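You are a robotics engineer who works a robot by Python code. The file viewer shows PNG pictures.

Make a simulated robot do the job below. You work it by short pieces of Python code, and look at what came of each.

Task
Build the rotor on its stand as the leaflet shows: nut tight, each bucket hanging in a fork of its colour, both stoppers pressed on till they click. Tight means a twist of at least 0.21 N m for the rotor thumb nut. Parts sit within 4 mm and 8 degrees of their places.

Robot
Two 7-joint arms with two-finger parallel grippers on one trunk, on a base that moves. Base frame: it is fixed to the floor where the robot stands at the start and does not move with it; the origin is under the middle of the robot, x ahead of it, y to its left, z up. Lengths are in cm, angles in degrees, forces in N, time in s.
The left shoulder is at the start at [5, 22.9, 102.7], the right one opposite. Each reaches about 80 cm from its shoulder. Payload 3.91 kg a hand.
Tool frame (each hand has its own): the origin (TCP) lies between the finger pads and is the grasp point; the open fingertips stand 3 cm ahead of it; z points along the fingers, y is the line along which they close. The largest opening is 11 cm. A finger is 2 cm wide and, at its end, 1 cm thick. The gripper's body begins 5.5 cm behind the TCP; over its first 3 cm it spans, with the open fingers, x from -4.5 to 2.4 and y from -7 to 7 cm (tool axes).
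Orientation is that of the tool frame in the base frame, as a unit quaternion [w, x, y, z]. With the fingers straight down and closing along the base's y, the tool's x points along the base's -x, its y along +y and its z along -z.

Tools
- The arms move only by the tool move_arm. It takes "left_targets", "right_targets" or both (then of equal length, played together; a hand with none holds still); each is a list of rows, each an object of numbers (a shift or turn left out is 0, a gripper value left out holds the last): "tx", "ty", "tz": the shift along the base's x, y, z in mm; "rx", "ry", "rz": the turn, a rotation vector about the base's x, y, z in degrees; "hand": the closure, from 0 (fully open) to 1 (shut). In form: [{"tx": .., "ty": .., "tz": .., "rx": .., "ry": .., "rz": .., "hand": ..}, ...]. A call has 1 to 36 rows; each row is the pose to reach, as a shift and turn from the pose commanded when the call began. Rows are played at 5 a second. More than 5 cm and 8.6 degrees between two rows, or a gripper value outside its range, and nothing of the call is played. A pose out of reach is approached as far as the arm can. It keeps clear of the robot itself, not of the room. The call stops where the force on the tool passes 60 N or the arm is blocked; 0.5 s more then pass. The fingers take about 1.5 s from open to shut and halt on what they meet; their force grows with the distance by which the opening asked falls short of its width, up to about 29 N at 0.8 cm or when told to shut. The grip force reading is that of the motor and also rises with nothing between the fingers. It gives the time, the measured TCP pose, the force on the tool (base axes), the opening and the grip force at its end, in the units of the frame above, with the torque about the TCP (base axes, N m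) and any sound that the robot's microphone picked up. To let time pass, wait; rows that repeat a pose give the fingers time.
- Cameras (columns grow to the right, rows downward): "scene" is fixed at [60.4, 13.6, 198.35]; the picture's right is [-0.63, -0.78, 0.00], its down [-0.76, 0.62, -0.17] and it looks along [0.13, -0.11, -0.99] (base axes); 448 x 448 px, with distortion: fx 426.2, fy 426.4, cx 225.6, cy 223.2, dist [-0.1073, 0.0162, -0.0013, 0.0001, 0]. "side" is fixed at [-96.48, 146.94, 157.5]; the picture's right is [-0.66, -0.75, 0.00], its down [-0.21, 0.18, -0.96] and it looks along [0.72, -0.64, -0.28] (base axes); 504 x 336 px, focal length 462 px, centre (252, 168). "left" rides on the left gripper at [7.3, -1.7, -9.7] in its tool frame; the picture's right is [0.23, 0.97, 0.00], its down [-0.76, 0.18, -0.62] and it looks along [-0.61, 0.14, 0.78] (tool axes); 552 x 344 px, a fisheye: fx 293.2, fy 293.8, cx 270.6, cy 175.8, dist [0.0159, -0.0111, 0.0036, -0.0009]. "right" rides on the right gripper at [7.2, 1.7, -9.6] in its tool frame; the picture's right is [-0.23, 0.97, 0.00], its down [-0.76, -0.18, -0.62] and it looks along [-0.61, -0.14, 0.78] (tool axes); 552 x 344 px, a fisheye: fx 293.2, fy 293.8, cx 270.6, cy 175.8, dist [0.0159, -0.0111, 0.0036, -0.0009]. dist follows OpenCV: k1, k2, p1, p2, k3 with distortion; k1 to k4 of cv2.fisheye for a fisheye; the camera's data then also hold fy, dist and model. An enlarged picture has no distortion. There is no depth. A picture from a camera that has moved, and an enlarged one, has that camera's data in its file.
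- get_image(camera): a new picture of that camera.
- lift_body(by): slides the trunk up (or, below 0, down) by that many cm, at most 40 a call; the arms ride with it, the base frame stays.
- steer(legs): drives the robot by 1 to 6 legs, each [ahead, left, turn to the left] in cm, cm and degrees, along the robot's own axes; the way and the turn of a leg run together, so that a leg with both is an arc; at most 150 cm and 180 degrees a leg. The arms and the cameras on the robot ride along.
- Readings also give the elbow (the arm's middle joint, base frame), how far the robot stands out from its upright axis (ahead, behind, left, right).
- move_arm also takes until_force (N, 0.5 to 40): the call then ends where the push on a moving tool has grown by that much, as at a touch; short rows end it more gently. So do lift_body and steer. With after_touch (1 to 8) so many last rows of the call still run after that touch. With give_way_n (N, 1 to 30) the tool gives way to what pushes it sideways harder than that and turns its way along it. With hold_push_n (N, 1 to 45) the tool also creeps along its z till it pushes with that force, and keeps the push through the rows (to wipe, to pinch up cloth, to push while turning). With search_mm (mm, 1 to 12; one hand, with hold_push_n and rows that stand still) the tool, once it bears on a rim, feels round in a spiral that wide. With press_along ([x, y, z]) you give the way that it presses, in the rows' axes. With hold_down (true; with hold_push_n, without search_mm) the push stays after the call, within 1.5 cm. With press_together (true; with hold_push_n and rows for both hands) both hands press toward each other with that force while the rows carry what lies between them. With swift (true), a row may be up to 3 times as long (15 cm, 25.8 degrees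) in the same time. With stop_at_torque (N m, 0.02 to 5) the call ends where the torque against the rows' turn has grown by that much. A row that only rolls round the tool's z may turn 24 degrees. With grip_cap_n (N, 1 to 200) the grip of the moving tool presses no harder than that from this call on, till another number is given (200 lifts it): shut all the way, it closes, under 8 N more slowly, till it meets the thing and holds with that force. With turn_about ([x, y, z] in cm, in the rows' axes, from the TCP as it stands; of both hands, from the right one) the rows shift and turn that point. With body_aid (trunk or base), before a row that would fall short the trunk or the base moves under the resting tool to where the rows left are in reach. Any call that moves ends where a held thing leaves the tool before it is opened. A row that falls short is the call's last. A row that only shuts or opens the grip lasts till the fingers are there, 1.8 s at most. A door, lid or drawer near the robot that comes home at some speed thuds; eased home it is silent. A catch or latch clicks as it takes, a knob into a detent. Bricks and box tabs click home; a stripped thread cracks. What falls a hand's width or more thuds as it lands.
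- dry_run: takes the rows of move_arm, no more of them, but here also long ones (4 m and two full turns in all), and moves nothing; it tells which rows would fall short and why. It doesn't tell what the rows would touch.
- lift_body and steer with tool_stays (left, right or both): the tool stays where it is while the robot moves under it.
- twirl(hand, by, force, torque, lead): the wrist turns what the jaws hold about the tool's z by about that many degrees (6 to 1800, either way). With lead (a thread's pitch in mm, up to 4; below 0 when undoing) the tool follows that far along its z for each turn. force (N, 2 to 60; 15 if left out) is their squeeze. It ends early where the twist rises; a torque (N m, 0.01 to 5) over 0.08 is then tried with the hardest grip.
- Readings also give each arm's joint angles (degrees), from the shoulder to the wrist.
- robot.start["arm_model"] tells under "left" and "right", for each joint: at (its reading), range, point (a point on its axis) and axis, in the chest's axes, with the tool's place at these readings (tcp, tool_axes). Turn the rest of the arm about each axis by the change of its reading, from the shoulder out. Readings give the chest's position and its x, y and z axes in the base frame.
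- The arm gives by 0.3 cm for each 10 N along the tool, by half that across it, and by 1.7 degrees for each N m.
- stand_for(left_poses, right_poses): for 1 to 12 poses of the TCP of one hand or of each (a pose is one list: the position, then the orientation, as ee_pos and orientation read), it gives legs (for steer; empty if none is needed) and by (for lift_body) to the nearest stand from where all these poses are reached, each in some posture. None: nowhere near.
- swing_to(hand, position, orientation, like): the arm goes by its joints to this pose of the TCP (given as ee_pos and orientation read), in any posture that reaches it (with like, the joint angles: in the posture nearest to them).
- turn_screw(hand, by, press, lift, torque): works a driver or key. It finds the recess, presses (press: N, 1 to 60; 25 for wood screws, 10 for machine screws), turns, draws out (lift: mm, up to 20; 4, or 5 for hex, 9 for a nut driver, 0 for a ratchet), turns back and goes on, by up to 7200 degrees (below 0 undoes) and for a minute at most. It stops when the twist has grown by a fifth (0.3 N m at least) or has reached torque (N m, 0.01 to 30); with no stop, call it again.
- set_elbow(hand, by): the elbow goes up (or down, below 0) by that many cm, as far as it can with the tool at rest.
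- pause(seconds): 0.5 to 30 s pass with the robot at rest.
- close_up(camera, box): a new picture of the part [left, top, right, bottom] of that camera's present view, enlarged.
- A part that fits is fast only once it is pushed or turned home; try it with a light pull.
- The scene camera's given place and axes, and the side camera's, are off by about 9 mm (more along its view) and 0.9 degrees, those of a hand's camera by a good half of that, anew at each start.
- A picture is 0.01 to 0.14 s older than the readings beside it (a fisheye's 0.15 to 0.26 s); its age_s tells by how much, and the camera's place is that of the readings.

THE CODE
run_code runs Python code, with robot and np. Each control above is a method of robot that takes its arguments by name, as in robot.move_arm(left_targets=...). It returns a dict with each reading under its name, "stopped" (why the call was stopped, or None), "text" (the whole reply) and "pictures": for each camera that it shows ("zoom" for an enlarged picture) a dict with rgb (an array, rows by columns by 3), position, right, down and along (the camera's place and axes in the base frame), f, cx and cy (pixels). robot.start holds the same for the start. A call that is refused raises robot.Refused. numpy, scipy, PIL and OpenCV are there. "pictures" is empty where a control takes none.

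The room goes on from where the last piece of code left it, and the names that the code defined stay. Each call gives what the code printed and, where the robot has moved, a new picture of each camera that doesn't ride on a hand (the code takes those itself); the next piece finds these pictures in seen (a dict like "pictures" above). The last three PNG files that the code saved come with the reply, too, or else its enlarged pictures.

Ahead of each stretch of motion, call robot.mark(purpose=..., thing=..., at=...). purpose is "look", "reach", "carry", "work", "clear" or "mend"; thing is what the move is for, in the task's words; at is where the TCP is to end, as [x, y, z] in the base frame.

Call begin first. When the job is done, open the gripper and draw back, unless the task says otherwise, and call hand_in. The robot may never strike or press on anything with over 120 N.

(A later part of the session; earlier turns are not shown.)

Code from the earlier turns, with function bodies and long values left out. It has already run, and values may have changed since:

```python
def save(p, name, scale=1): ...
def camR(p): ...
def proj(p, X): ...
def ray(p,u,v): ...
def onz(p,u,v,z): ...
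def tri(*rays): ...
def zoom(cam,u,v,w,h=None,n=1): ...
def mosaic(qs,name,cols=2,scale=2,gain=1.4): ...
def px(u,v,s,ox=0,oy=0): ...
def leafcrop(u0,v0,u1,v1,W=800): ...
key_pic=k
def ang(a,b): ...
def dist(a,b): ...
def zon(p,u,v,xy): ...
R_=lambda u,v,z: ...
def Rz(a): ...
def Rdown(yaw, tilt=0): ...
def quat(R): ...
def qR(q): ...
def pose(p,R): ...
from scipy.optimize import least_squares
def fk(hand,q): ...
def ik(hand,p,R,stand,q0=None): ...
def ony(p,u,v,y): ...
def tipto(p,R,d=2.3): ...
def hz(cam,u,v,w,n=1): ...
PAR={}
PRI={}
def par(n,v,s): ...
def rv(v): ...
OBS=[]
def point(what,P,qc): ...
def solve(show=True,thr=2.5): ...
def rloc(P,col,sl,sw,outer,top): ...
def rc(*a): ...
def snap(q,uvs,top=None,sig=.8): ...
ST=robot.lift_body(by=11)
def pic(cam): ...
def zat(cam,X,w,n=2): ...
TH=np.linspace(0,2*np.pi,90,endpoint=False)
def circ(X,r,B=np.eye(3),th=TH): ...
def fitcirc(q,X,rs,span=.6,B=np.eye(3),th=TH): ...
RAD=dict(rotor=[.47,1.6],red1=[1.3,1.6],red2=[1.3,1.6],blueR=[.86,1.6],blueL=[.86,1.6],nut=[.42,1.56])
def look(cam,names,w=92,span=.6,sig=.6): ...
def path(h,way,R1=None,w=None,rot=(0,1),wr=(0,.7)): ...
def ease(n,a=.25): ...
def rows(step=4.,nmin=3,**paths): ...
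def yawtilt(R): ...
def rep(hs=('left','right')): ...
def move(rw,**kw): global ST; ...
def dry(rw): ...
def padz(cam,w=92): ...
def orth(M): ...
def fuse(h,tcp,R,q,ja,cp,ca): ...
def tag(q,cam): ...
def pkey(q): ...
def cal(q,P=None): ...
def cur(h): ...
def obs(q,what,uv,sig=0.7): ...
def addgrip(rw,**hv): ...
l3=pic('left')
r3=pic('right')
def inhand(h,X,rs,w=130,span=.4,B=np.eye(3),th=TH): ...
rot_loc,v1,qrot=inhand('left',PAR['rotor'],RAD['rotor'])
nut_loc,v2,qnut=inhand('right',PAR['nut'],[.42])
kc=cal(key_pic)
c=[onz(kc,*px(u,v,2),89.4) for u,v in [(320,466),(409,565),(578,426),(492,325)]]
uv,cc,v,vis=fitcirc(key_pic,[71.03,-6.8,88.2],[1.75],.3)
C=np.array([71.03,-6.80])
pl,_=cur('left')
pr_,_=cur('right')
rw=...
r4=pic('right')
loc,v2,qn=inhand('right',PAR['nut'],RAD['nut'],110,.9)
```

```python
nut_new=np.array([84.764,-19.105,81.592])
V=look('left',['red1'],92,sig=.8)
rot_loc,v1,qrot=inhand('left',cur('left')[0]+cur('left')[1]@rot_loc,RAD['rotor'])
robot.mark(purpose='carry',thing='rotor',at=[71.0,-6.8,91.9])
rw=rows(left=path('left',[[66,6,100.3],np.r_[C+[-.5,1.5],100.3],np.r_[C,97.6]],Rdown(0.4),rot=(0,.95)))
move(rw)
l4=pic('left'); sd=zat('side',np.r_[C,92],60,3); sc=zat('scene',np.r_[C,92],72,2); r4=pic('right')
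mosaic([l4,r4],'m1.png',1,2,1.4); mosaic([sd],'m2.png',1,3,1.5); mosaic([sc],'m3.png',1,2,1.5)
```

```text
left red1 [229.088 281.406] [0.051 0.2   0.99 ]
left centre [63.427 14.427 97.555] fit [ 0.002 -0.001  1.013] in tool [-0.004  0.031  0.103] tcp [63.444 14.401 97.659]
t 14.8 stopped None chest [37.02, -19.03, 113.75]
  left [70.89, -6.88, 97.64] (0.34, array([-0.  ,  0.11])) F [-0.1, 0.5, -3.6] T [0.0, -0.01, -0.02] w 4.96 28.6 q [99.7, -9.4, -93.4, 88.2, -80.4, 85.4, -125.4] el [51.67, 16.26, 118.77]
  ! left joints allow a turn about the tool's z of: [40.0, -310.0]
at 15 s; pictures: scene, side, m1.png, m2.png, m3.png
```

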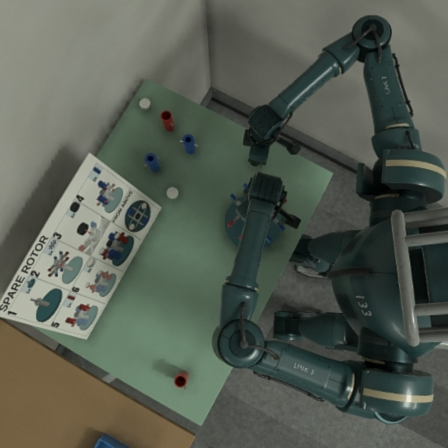

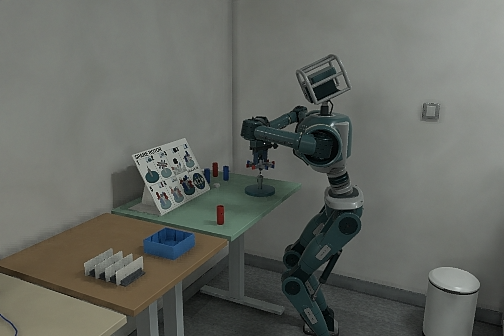

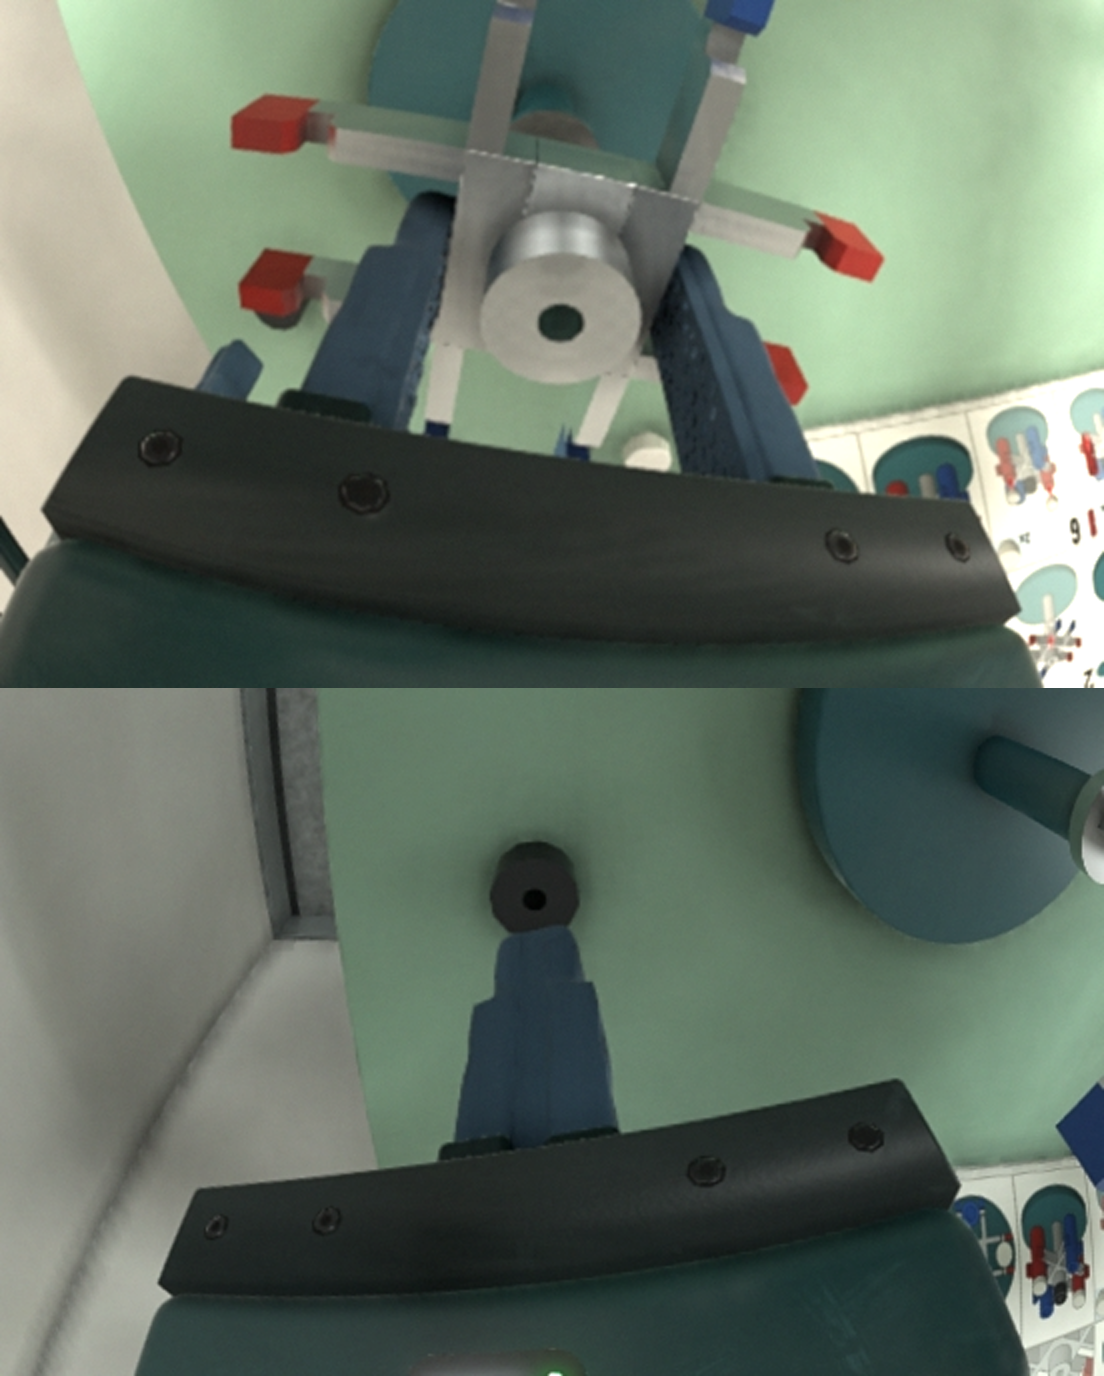

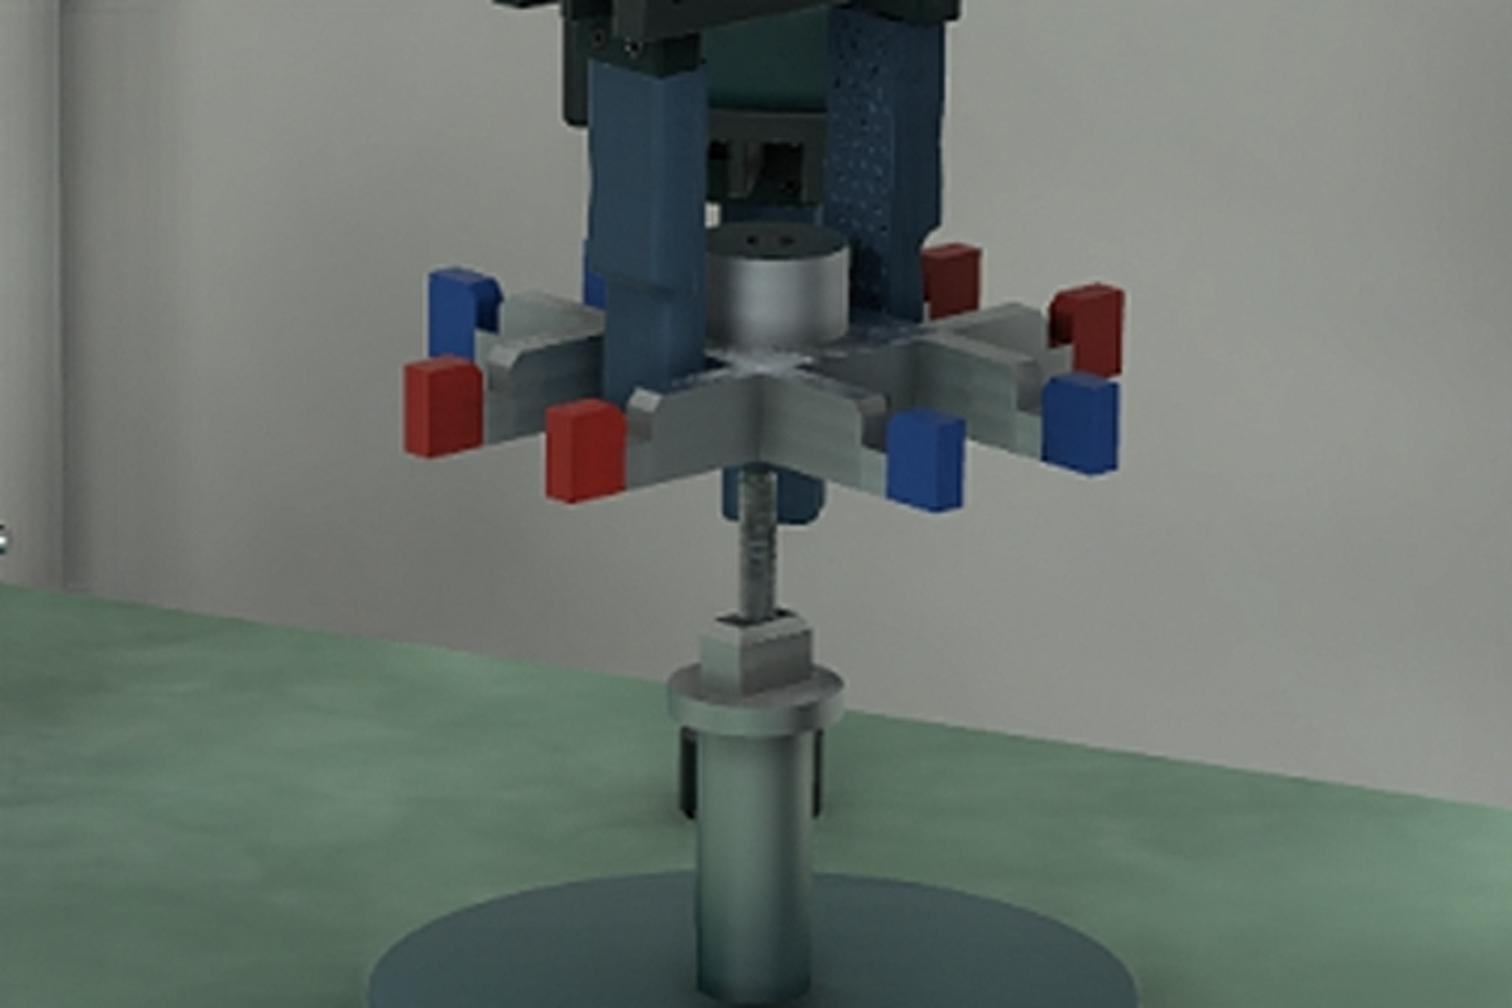

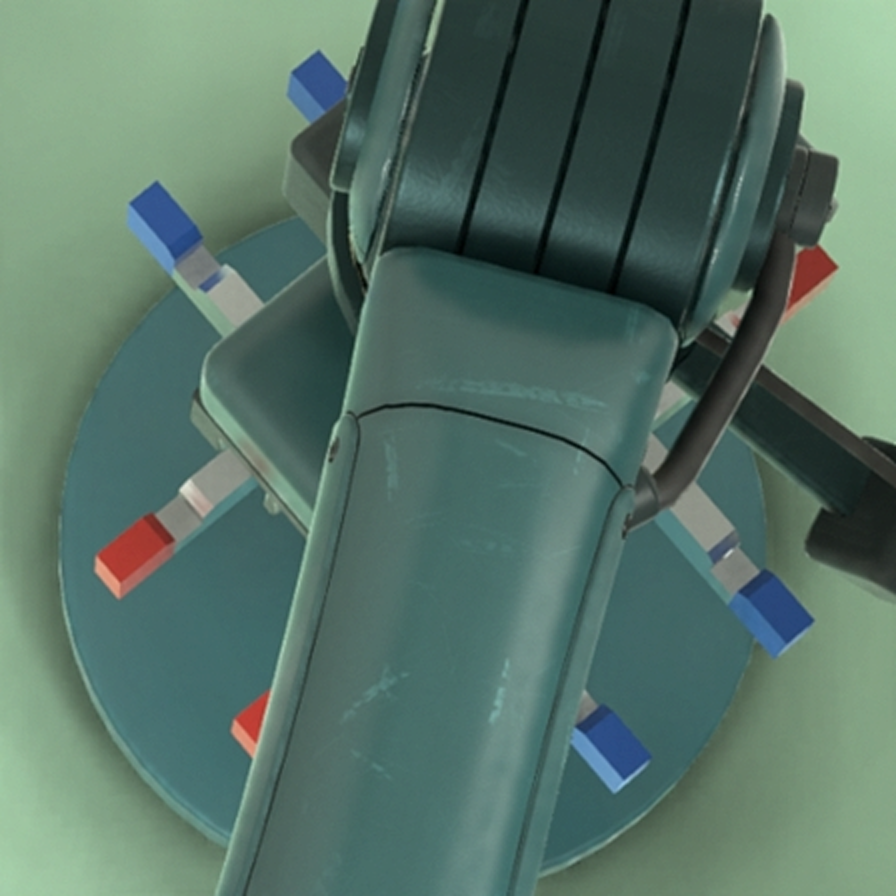

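```python
scc=cal(sc); p,R=cur('left'); print(p,yawtilt(R), p+R@rot_loc)
zt_=p[2]-0.103-1.876
for uv in [(128,206),(158,181),(815,620),(786,646),(319,51),(651,756),(838,266),(98,558)]:
    print(uv,onz(scc,*px(*uv,2),zt_)[:2]-C)
print('side',zon(cal(sd),*px(769,240,3),C)-np.r_[C,0], zon(cal(sd),*px(758,478,3),C)-np.r_[C,0])
```

```text
[70.927 -6.877 97.602] (0.33, array([0.06, 0.11])) [70.93  -6.846 97.499]
(128, 206) [7.471 2.449]
(158, 181) [7.489 1.652]
(815, 620) [-7.685 -2.743]
(786, 646) [-7.717 -1.956]
(319, 51) [ 7.517 -2.592]
(651, 756) [-7.696  1.546]
(838, 266) [-2.514 -7.81 ]
(98, 558) [2.291 7.481]
side [-0.111 -0.121 97.634] [-0.008 -0.009 92.614]
at 15 s; pictures: none, as the robot has not moved
```

```python
def down(h,dxy,dz,step=.4,dyaw=0,nc=2,fine=0,**kw):
    zs=list(np.linspace(0,dz-fine,int(np.ceil((dz-fine)/step))+1)[1:])
    if fine: zs+=list(np.linspace(dz-fine,dz,int(np.ceil(fine/.15))+1)[1:])
    rs=[dict(tx=float(dxy[0]*10*min(1,(i+1)/nc)),ty=float(dxy[1]*10*min(1,(i+1)/nc)),tz=float(-zz*10),rz=float(dyaw*min(1,(i+1)/nc))) for i,zz in enumerate(zs)]
    return move({h+'_targets':rs},**kw)
down('left',[.11,.13],6.3,step=.45,fine=1.0,until_force=6)
l5=pic('left'); sd=zat('side',np.r_[C,90],60,3)
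mosaic([l5],'m1.png',1,2,1.4); mosaic([sd],'m2.png',1,3,1.5)
```

```text
t 18.8 stopped stopped in row 18 (left hand): the force on the tool changed by as much as was asked; the commanded pose now lies on the row's line, as far along as the tool got chest [37.01, -19.03, 113.75]
  left [71.11, -6.6, 91.95] (0.34, array([-0.  ,  0.11])) F [0.2, -0.1, -3.3] T [0.0, 0.0, 0.01] w 4.96 29.0 q [94.4, -10.0, -98.9, 87.8, -85.3, 80.5, -125.2] el [52.09, 16.12, 115.62]
  ! left joints allow a turn about the tool's z of: [40.0, -300.0]
  ! stopped in row 18 (left hand): the force on the tool changed by as much as was asked; the commanded pose now lies on the row's line, as far along as the tool got
at 19 s; pictures: scene, side, m1.png, m2.png
```

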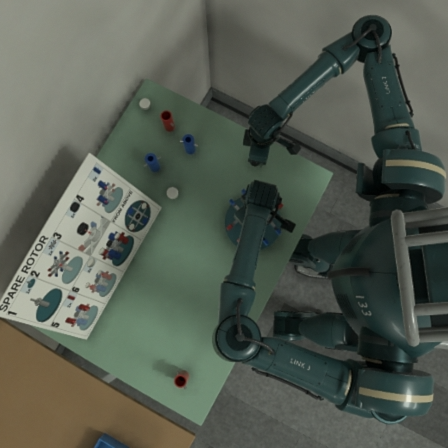

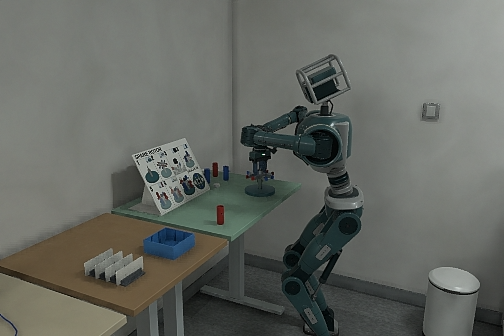

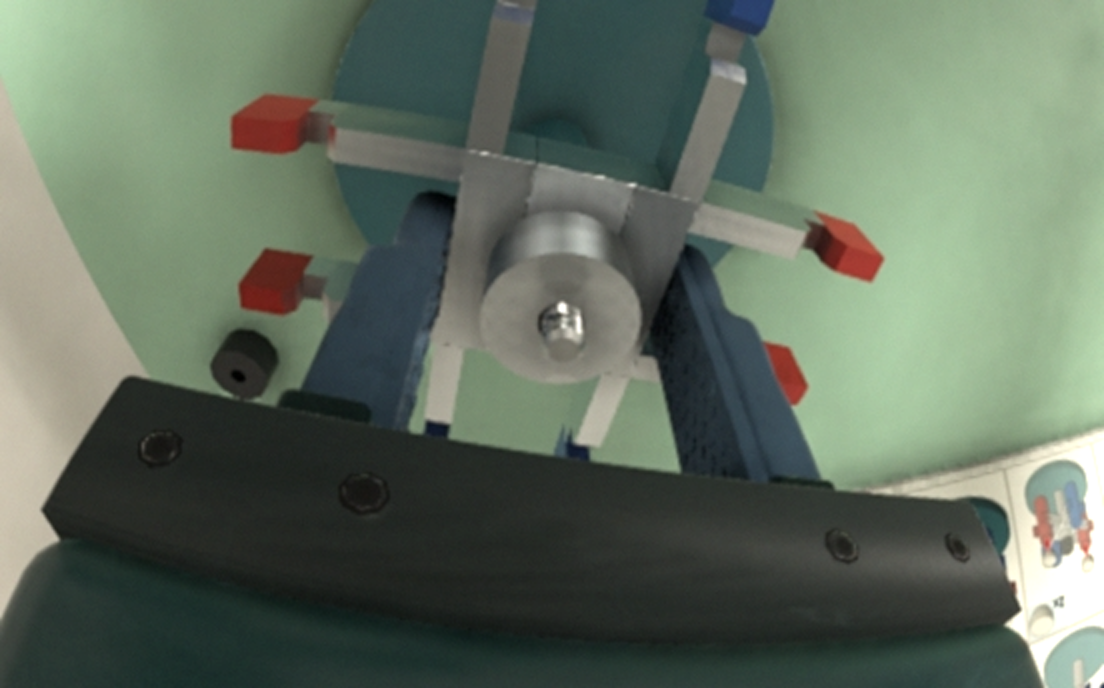

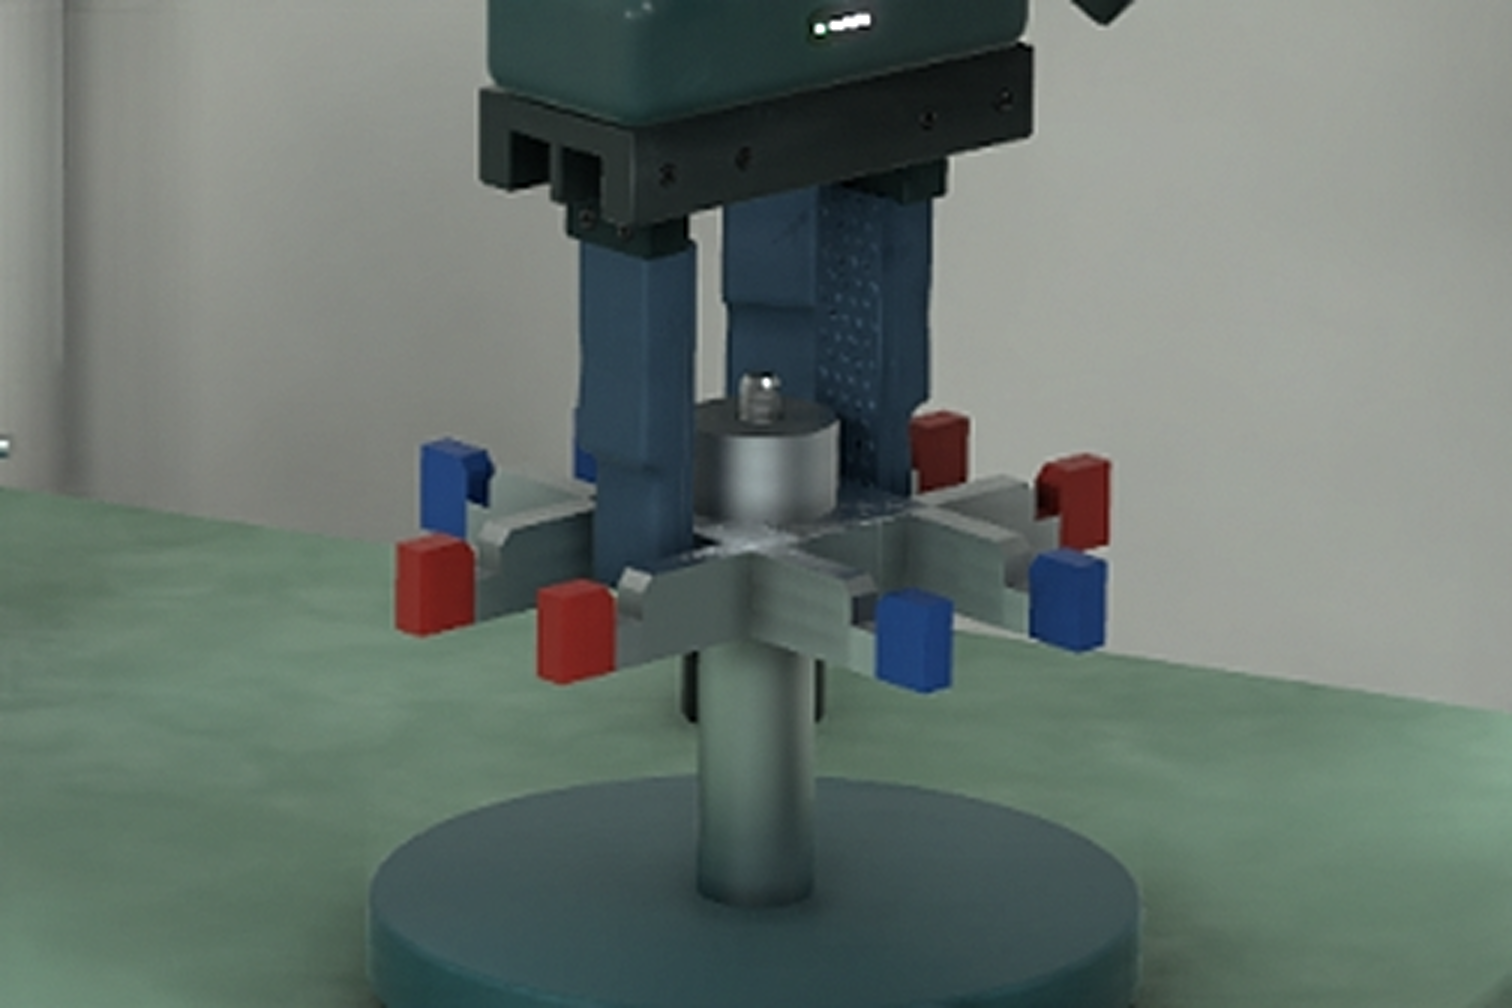

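```python
par('nut2',nut_new,5); RAD['nut2']=RAD['nut']
V=look('left',['nut2'],92,sig=.8)+look('right',['nut2'],110,sig=1.)
p,R=cur('left'); print('hub top',p+R@rot_loc)
robot.mark(purpose='clear',thing='rotor',at=[52,31,103])
rw=rows(left=path('left',[p+[0,0,9],p+[-3,8,12],[52,31,103]],Rdown(70),5.4,rot=(.18,1),wr=(.3,1)))
for d in rw['left_targets']: d['hand']=0.4+max(0,d['rz'])/70*0.11
rw['left_targets']=[dict(hand=0.4)]+rw['left_targets']
move(rw)
V+=look('left',['red1'],92,sig=.8)
par('hub',[71.05,-6.7,91.8],5); RAD['hub']=[1.61]
sc_r=zat('scene',np.r_[C,90],72,3); sd_r=zat('side',np.r_[C,90],60,3)
solve(['sc','si','l','r','b','st','nut','tip'])
qc=cal(qn); cs=[onz(qc,*px(u,v,1.5),PAR['nut2'][2]) for u,v in [(187,482),(202,555),(500,518),(492,441),(467,586)]]
print([(round(ang(PAR['nut2'],c)%30,1),round(dist(PAR['nut2'],c),2)) for c in cs])
mosaic(V,'m1.png',5,1,1); mosaic([sc_r],'m2.png',1,2,1.5); mosaic([sd_r],'m3.png',1,3,1.5)
```

```text
left nut2 [306.777 270.062] [ 0.013 -0.003  1.002]
right nut2 [275.594 289.058] [-0.029 -0.032  1.009]
hub top [71.159 -6.621 91.828]
t 23.0 stopped None chest [36.96, -19.09, 113.9]
  left [51.72, 30.76, 102.94] (69.89, array([-0.09, -0.07])) F [-0.1, 0.1, -0.4] T [-0.02, 0.02, 0.04] w 5.34 0.1 q [105.5, 55.9, -94.9, 103.8, -79.7, 95.6, -104.6] el [21.86, 31.51, 118.77]
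  ! left joints allow a turn about the tool's z of: [60.0, -280.0]
left red1 [294.373 312.605] [-0.399  0.393  1.004]
scene [ 0.633  0.287 -0.99  -0.539 -0.356  0.005] +- [0.34 0.43 0.11 0.2  0.17 0.06]
side [ 0.422  0.261 -1.489 -0.234 -0.017  0.65 ] +- [0.33 0.35 0.46 0.09 0.08 0.15]
left [-0.314  0.337  0.477 -0.096  0.165 -0.14 ] +- [0.02 0.03 0.05 0.09 0.08 0.06]
right [-0.055 -0.044 -1.354  0.265 -0.047 -0.134] +- [0.02 0.03 0.06 0.09 0.07 0.06]
rotor [61.953 19.363 83.276] +- [0.03 0.04 0.08]
red1 [50.563 34.76  87.716] +- [0.03 0.05 0.08]
red2 [109.2    -6.361  87.592] +- [0.09 0.07 0.12]
blueR [99.607 -6.751 87.607] +- [0.08 0.06 0.12]
blueL [101.865   4.718  87.583] +- [0.07 0.06 0.11]
stop1 [92.166  5.558 81.527] +- [0.1  0.09 0.19]
standdisc [70.838 -6.682 81.729] +- [0.08 0.08 0.18]
ryaw [-28.331] +- [0.08]
rg [7.626 2.504 1.773 1.878 3.561] +- [0.01 0.01 0.01 0.03 0.04]
nut [ 83.949 -18.771  81.497] +- [0.07 0.04 0.17]
tip [71.015 -6.758 92.766] +- [0.06 0.06 0.1 ]
nut2 [ 84.755 -19.122  81.577] +- [0.07 0.04 0.11]
rms 0.5348870551021446
[(np.float64(19.6), np.float64(1.58)), (np.float64(19.3), np.float64(1.59)), (np.float64(18.1), np.float64(1.62)), (np.float64(18.2), np.float64(1.61)), (np.float64(18.5), np.float64(1.63))]
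at 23 s; pictures: scene, side, m1.png, m2.png, m3.png
```

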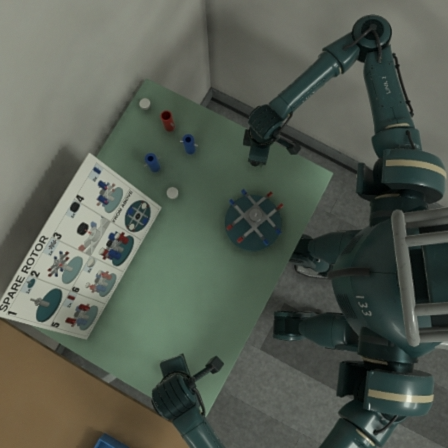

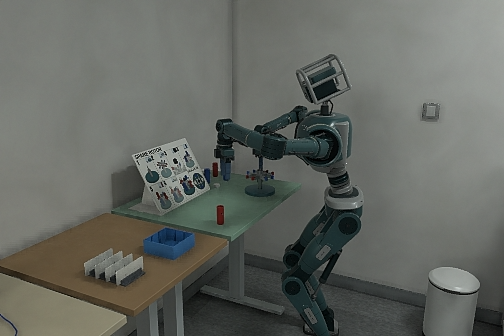

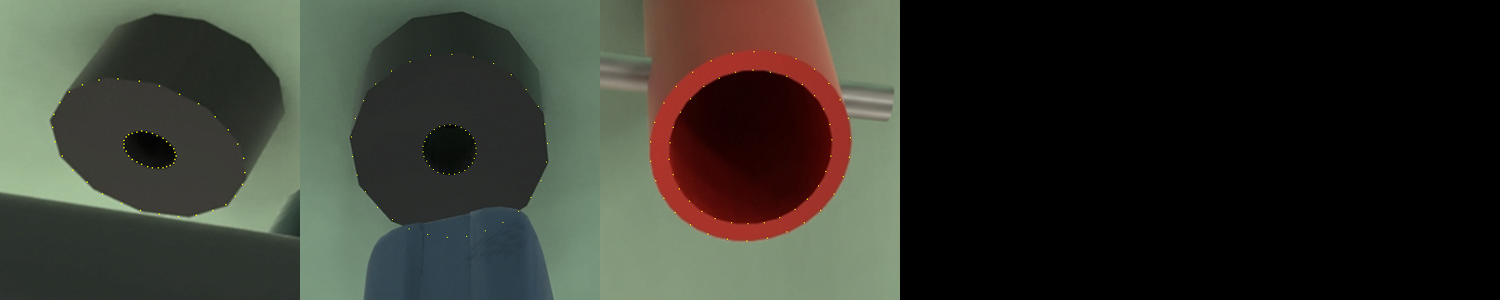

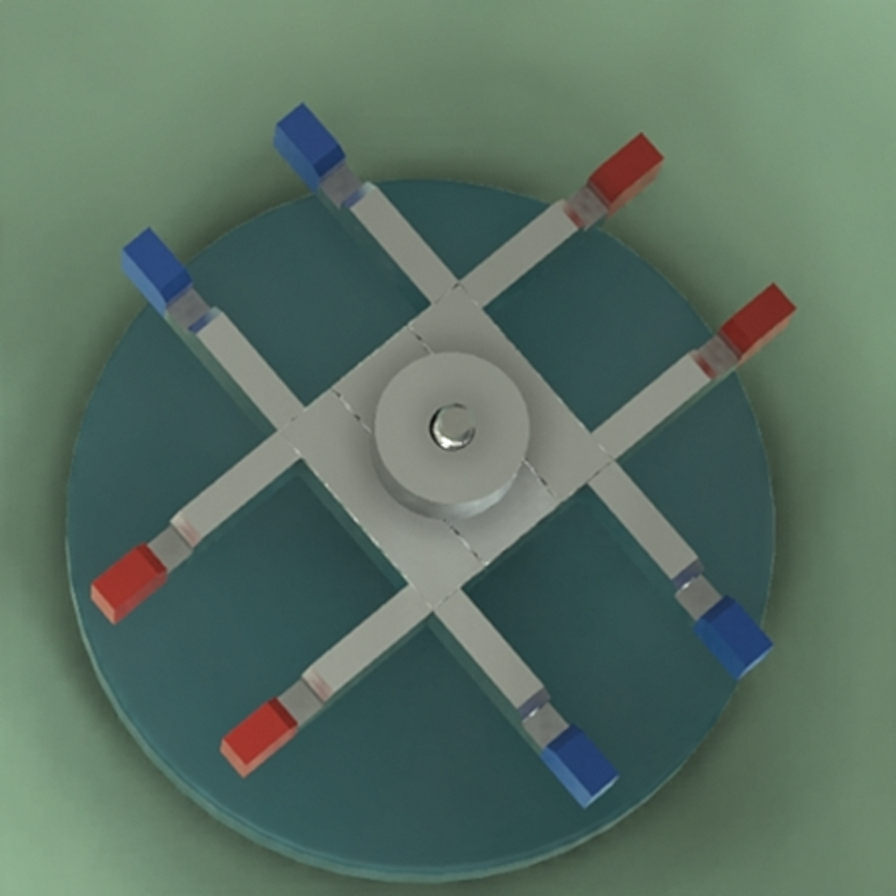

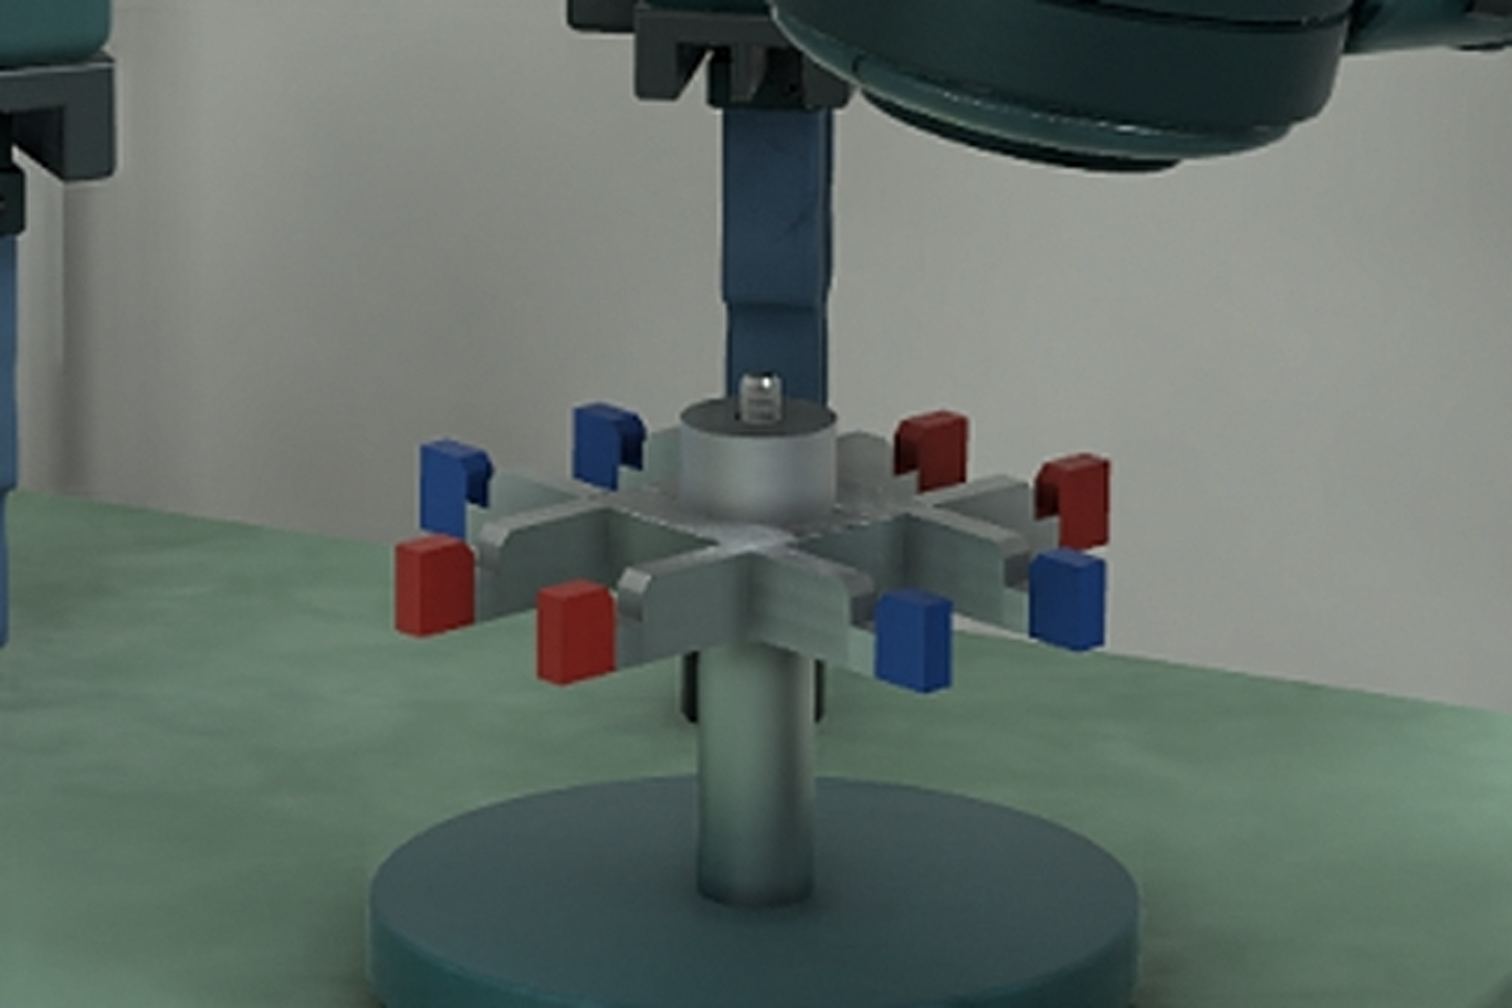

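```python
for k_ in PRI:
    if k_.startswith('n_'): PRI[k_]=(np.zeros(6),np.array([.1]*3+[.1]*3))
def obs(q,what,uv,sig=0.7):
    if 'tcp' in q and pkey(q) not in PAR: par(pkey(q),np.zeros(6),[.1]*3+[.1]*3)
    OBS.append((q,what,np.array(uv,float),sig))
solve()
def toolcam(q):
    qc=cal(q); o=dict(qc); R=qc['R']; o['position']=R.T@(qc['position']-qc['tcp'])
    for k_ in('right','down','along'): o[k_]=R.T@qc[k_]
    return o
def fitnut(q,top,bot,Rn=1.6,x0=(0,0,1.7,15,1.8)):
    tc=toolcam(q)
    def f(x):
        a=np.radians(x[3]+30*np.arange(12)); T=np.c_[x[0]+Rn*np.cos(a),x[1]+Rn*np.sin(a),np.full(12,x[2])]
        out=[]
        for uvs,P in ((top,proj(tc,T)),(bot,proj(tc,T+[0,0,x[4]]))):
            for uv in uvs: d=P-uv; out.append(d[np.linalg.norm(d,axis=1).argmin()])
        return np.concatenate(out)
    s=least_squares(f,x0); print(s.x,np.sqrt((s.fun**2).mean())); return s.x
fitnut(qnut,[px(u,v,1.5,828) for u,v in [(1054,431),(1247,580),(1247,260),(1153,562),(1341,562),(1409,509)]],[px(u,v,1.5,828) for u,v in [(1248,155),(1155,178),(1341,179)]])
xn=fitnut(qn,[px(u,v,1.5) for u,v in [(187,482),(202,555),(500,518),(492,441),(467,586)]],[px(u,v,1.5) for u,v in [(364,280),(285,291),(438,310),(224,339),(484,372)]],x0=(-.58,-.39,8.3,20,1.8))
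print(cur('right')[0], cur('right')[0]+cur('right')[1]@xn[:3])
```

```text
scene [ 0.65   0.358 -0.885 -0.565 -0.366 -0.043] +- [0.36 0.45 0.17 0.21 0.18 0.08]
side [ 0.349  0.173 -1.194 -0.215 -0.043  0.59 ] +- [0.36 0.4  0.57 0.11 0.09 0.16]
left [-0.311  0.335  0.515 -0.104  0.184 -0.198] +- [0.03 0.04 0.06 0.13 0.11 0.07]
right [-0.059 -0.035 -1.322  0.217 -0.062 -0.151] +- [0.03 0.04 0.06 0.13 0.1  0.07]
pad [0.971 0.062 3.003] +- [0.01 0.02 0.03]
n_left[ 38.39  15.98 109.02] [-0.004  0.02   0.014  0.016  0.027 -0.004] +- [0.07 0.07 0.07 0.09 0.09 0.08]
n_right[ 36.13 -20.63 112.73] [ 0.015 -0.004 -0.006 -0.045 -0.023  0.009] +- [0.09 0.08 0.09 0.09 0.09 0.08]
rotor [61.94  19.341 83.32 ] +- [0.05 0.06 0.1 ]
red1 [50.59  34.711 87.77 ] +- [0.06 0.08 0.11]
red2 [109.111  -6.392  87.617] +- [0.13 0.09 0.15]
blueR [99.534 -6.775 87.639] +- [0.11 0.08 0.14]
blueL [101.793   4.672  87.624] +- [0.11 0.08 0.13]
stop1 [92.107  5.527 81.571] +- [0.12 0.1  0.2 ]
standdisc [70.797 -6.682 81.756] +- [0.09 0.09 0.19]
ryaw [-28.388] +- [0.09]
rg [7.616 2.501 1.771 1.883 3.56 ] +- [0.02 0.01 0.01 0.03 0.04]
nut [ 83.888 -18.765  81.557] +- [0.1  0.07 0.24]
n_left[ 54.3   18.74 119.87] [-0.024  0.089  0.14   0.057 -0.018  0.02 ] +- [0.06 0.07 0.07 0.09 0.09 0.07]
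n_right[ 77.56  -9.98 123.69] [ 0.041 -0.014  0.016  0.037  0.043 -0.025] +- [0.08 0.08 0.07 0.08 0.09 0.08]
tip [70.969 -6.756 92.78 ] +- [0.08 0.07 0.11]
n_left[61.76 19.37 89.  ] [-0.14   0.069  0.014  0.007  0.014  0.   ] +- [0.05 0.06 0.09 0.1  0.1  0.1 ]
n_right[ 83.82 -18.52  88.41] [-0.04   0.021 -0.013  0.003  0.005 -0.   ] +- [0.07 0.08 0.1  0.1  0.1  0.1 ]
n_left[63.32 14.34 97.69] [-0.111 -0.045 -0.01  -0.011  0.017  0.049] +- [0.06 0.09 0.08 0.1  0.1  0.09]
nut2 [ 84.758 -19.119  81.55 ] +- [0.14 0.08 0.21]
n_left[71.11 -6.6  91.95] [-0.012 -0.01  -0.007 -0.     0.004 -0.005] +- [0.09 0.09 0.1  0.1  0.1  0.1 ]
n_right[ 84.07 -19.25  89.87] [ 0.012  0.01   0.007  0.001 -0.002  0.   ] +- [0.09 0.09 0.1  0.1  0.1  0.1 ]
n_left[ 51.72  30.76 102.94] [ 0.265 -0.179 -0.09  -0.054 -0.073 -0.015] +- [0.05 0.07 0.09 0.1  0.1  0.1 ]
hub [71.05 -6.7  91.8 ] +- [5. 5. 5.]
rms 0.46929351624346266
[-0.121 -0.007  1.595 13.396  1.798] 0.7186758705791282
[-0.569 -0.377  8.278 20.528  1.807] 0.26272581819406204
[ 84.072 -19.197  89.889] [ 84.726 -19.151  81.609]
at 23 s; pictures: none, as the robot has not moved
```

```python
p,R=cur('right'); tgt=p+R@xn[:3]+[0,0,1.45]
robot.mark(purpose='mend',thing='thumb nut',at=[float(a) for a in tgt])
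rw=rows(step=1.3,right=path('right',[tgt+[0,0,4],tgt],Rdown(33.6)))
for d in rw['right_targets']: d['hand']=0.58
move(addgrip(addgrip(rw),right=1),grip_cap_n=18)
nut_loc,v2,qnut=inhand('right',tgt-[0,0,1.45],[.425])
mosaic([qnut],'m1.png',1,1.5,2.2)
```

```text
t 26.1 stopped None chest [36.97, -19.08, 113.9]
  right [84.71, -19.01, 83.1] (33.72, array([-0.07,  0.22])) F [0.1, 0.8, 0.6] T [-0.02, -0.01, 0.03] w 3.02 16.8 q [94.5, 73.3, -118.9, 120.5, -101.9, 68.1, -121.9] el [83.65, -46.96, 113.43]
  ! left_mean force: [-0.25, 0.02, 0.15]
  ! right_mean force: [-0.08, -0.12, 0.13]
  ! right joints allow a turn about the tool's z of: [290.0, -50.0]
right centre [ 84.722 -19.008  81.609] fit [-0.004  0.143  1.017] in tool [ 0.078 -0.027  1.54 ] tcp [ 84.773 -18.948  83.149]
at 26 s; pictures: scene, side, m1.png
```

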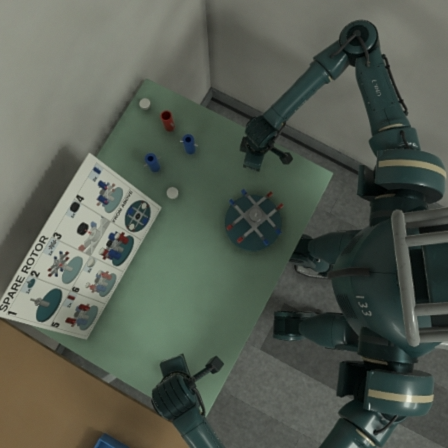

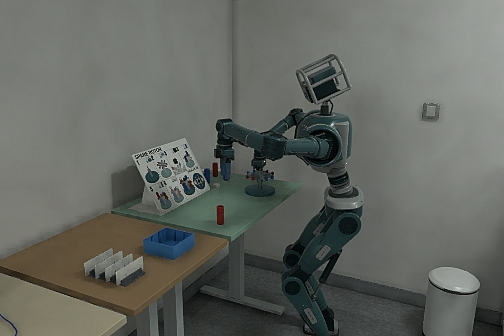

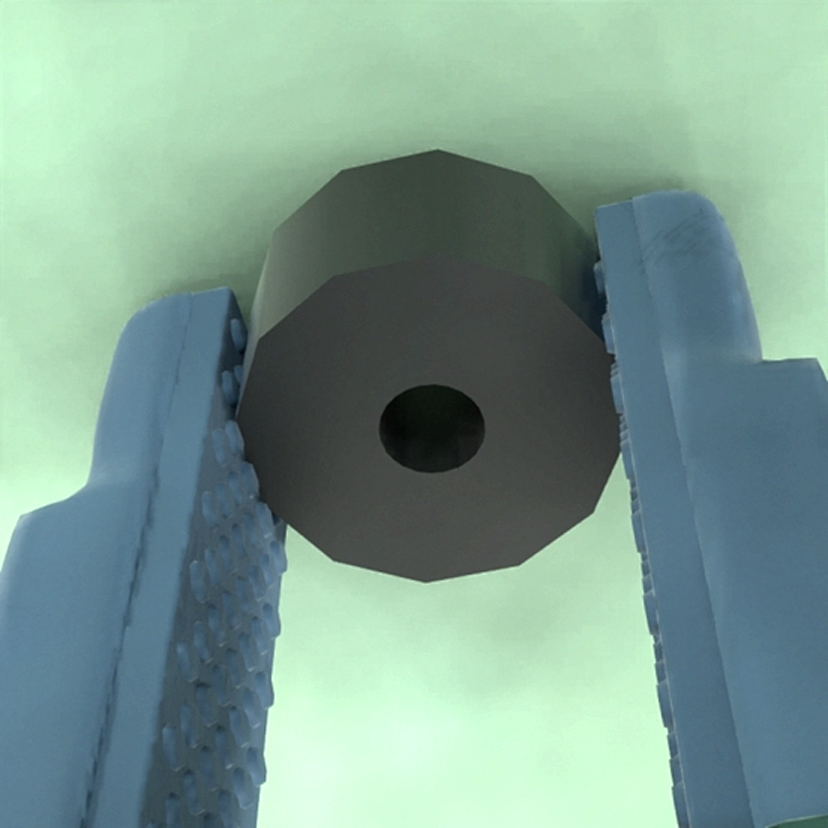

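```python
xn=fitnut(qnut,[px(u,v,1.5) for u,v in [(235,424),(333,561),(426,582),(521,565),(593,513)]],[px(u,v,1.5) for u,v in [(438,149),(342,170),(531,176),(273,232)]],x0=(0,0,1.5,15,1.8))
robot.mark(purpose='carry',thing='thumb nut',at=[71.0,-6.8,95.8])
p,R=cur('right')
rw=rows(step=3,right=path('right',[p+[0,0,10],[81,-15.5,100.3],np.r_[C,99.7]],Rdown(33.6)))
if 'every row' in dry(rw):
    move(rw)
    r5=pic('right'); qs=zat('right',np.r_[C,93.5],130); sd=zat('side',np.r_[C,93],60,3)
    mosaic([r5],'m1.png',1,2,1.4); mosaic([qs],'m2.png',1,2,1.6); mosaic([sd],'m3.png',1,3,1.5)
```

```text
[ 0.149 -0.007  1.434 15.084  1.786] 0.36815046762237263
every row is in reach
t 29.2 stopped None chest [36.96, -19.08, 113.85]
  right [70.7, -7.02, 99.72] (33.46, array([ 0.14, -0.08])) F [-1.0, 0.2, 0.3] T [0.01, -0.01, 0.02] w 3.01 16.5 q [112.1, 44.4, -103.2, 129.0, -76.2, 82.4, -88.8] el [85.82, -32.74, 122.03]
  ! right joints allow a turn about the tool's z of: [280.0, -80.0]
at 29 s; pictures: scene, side, m1.png, m2.png, m3.png
```

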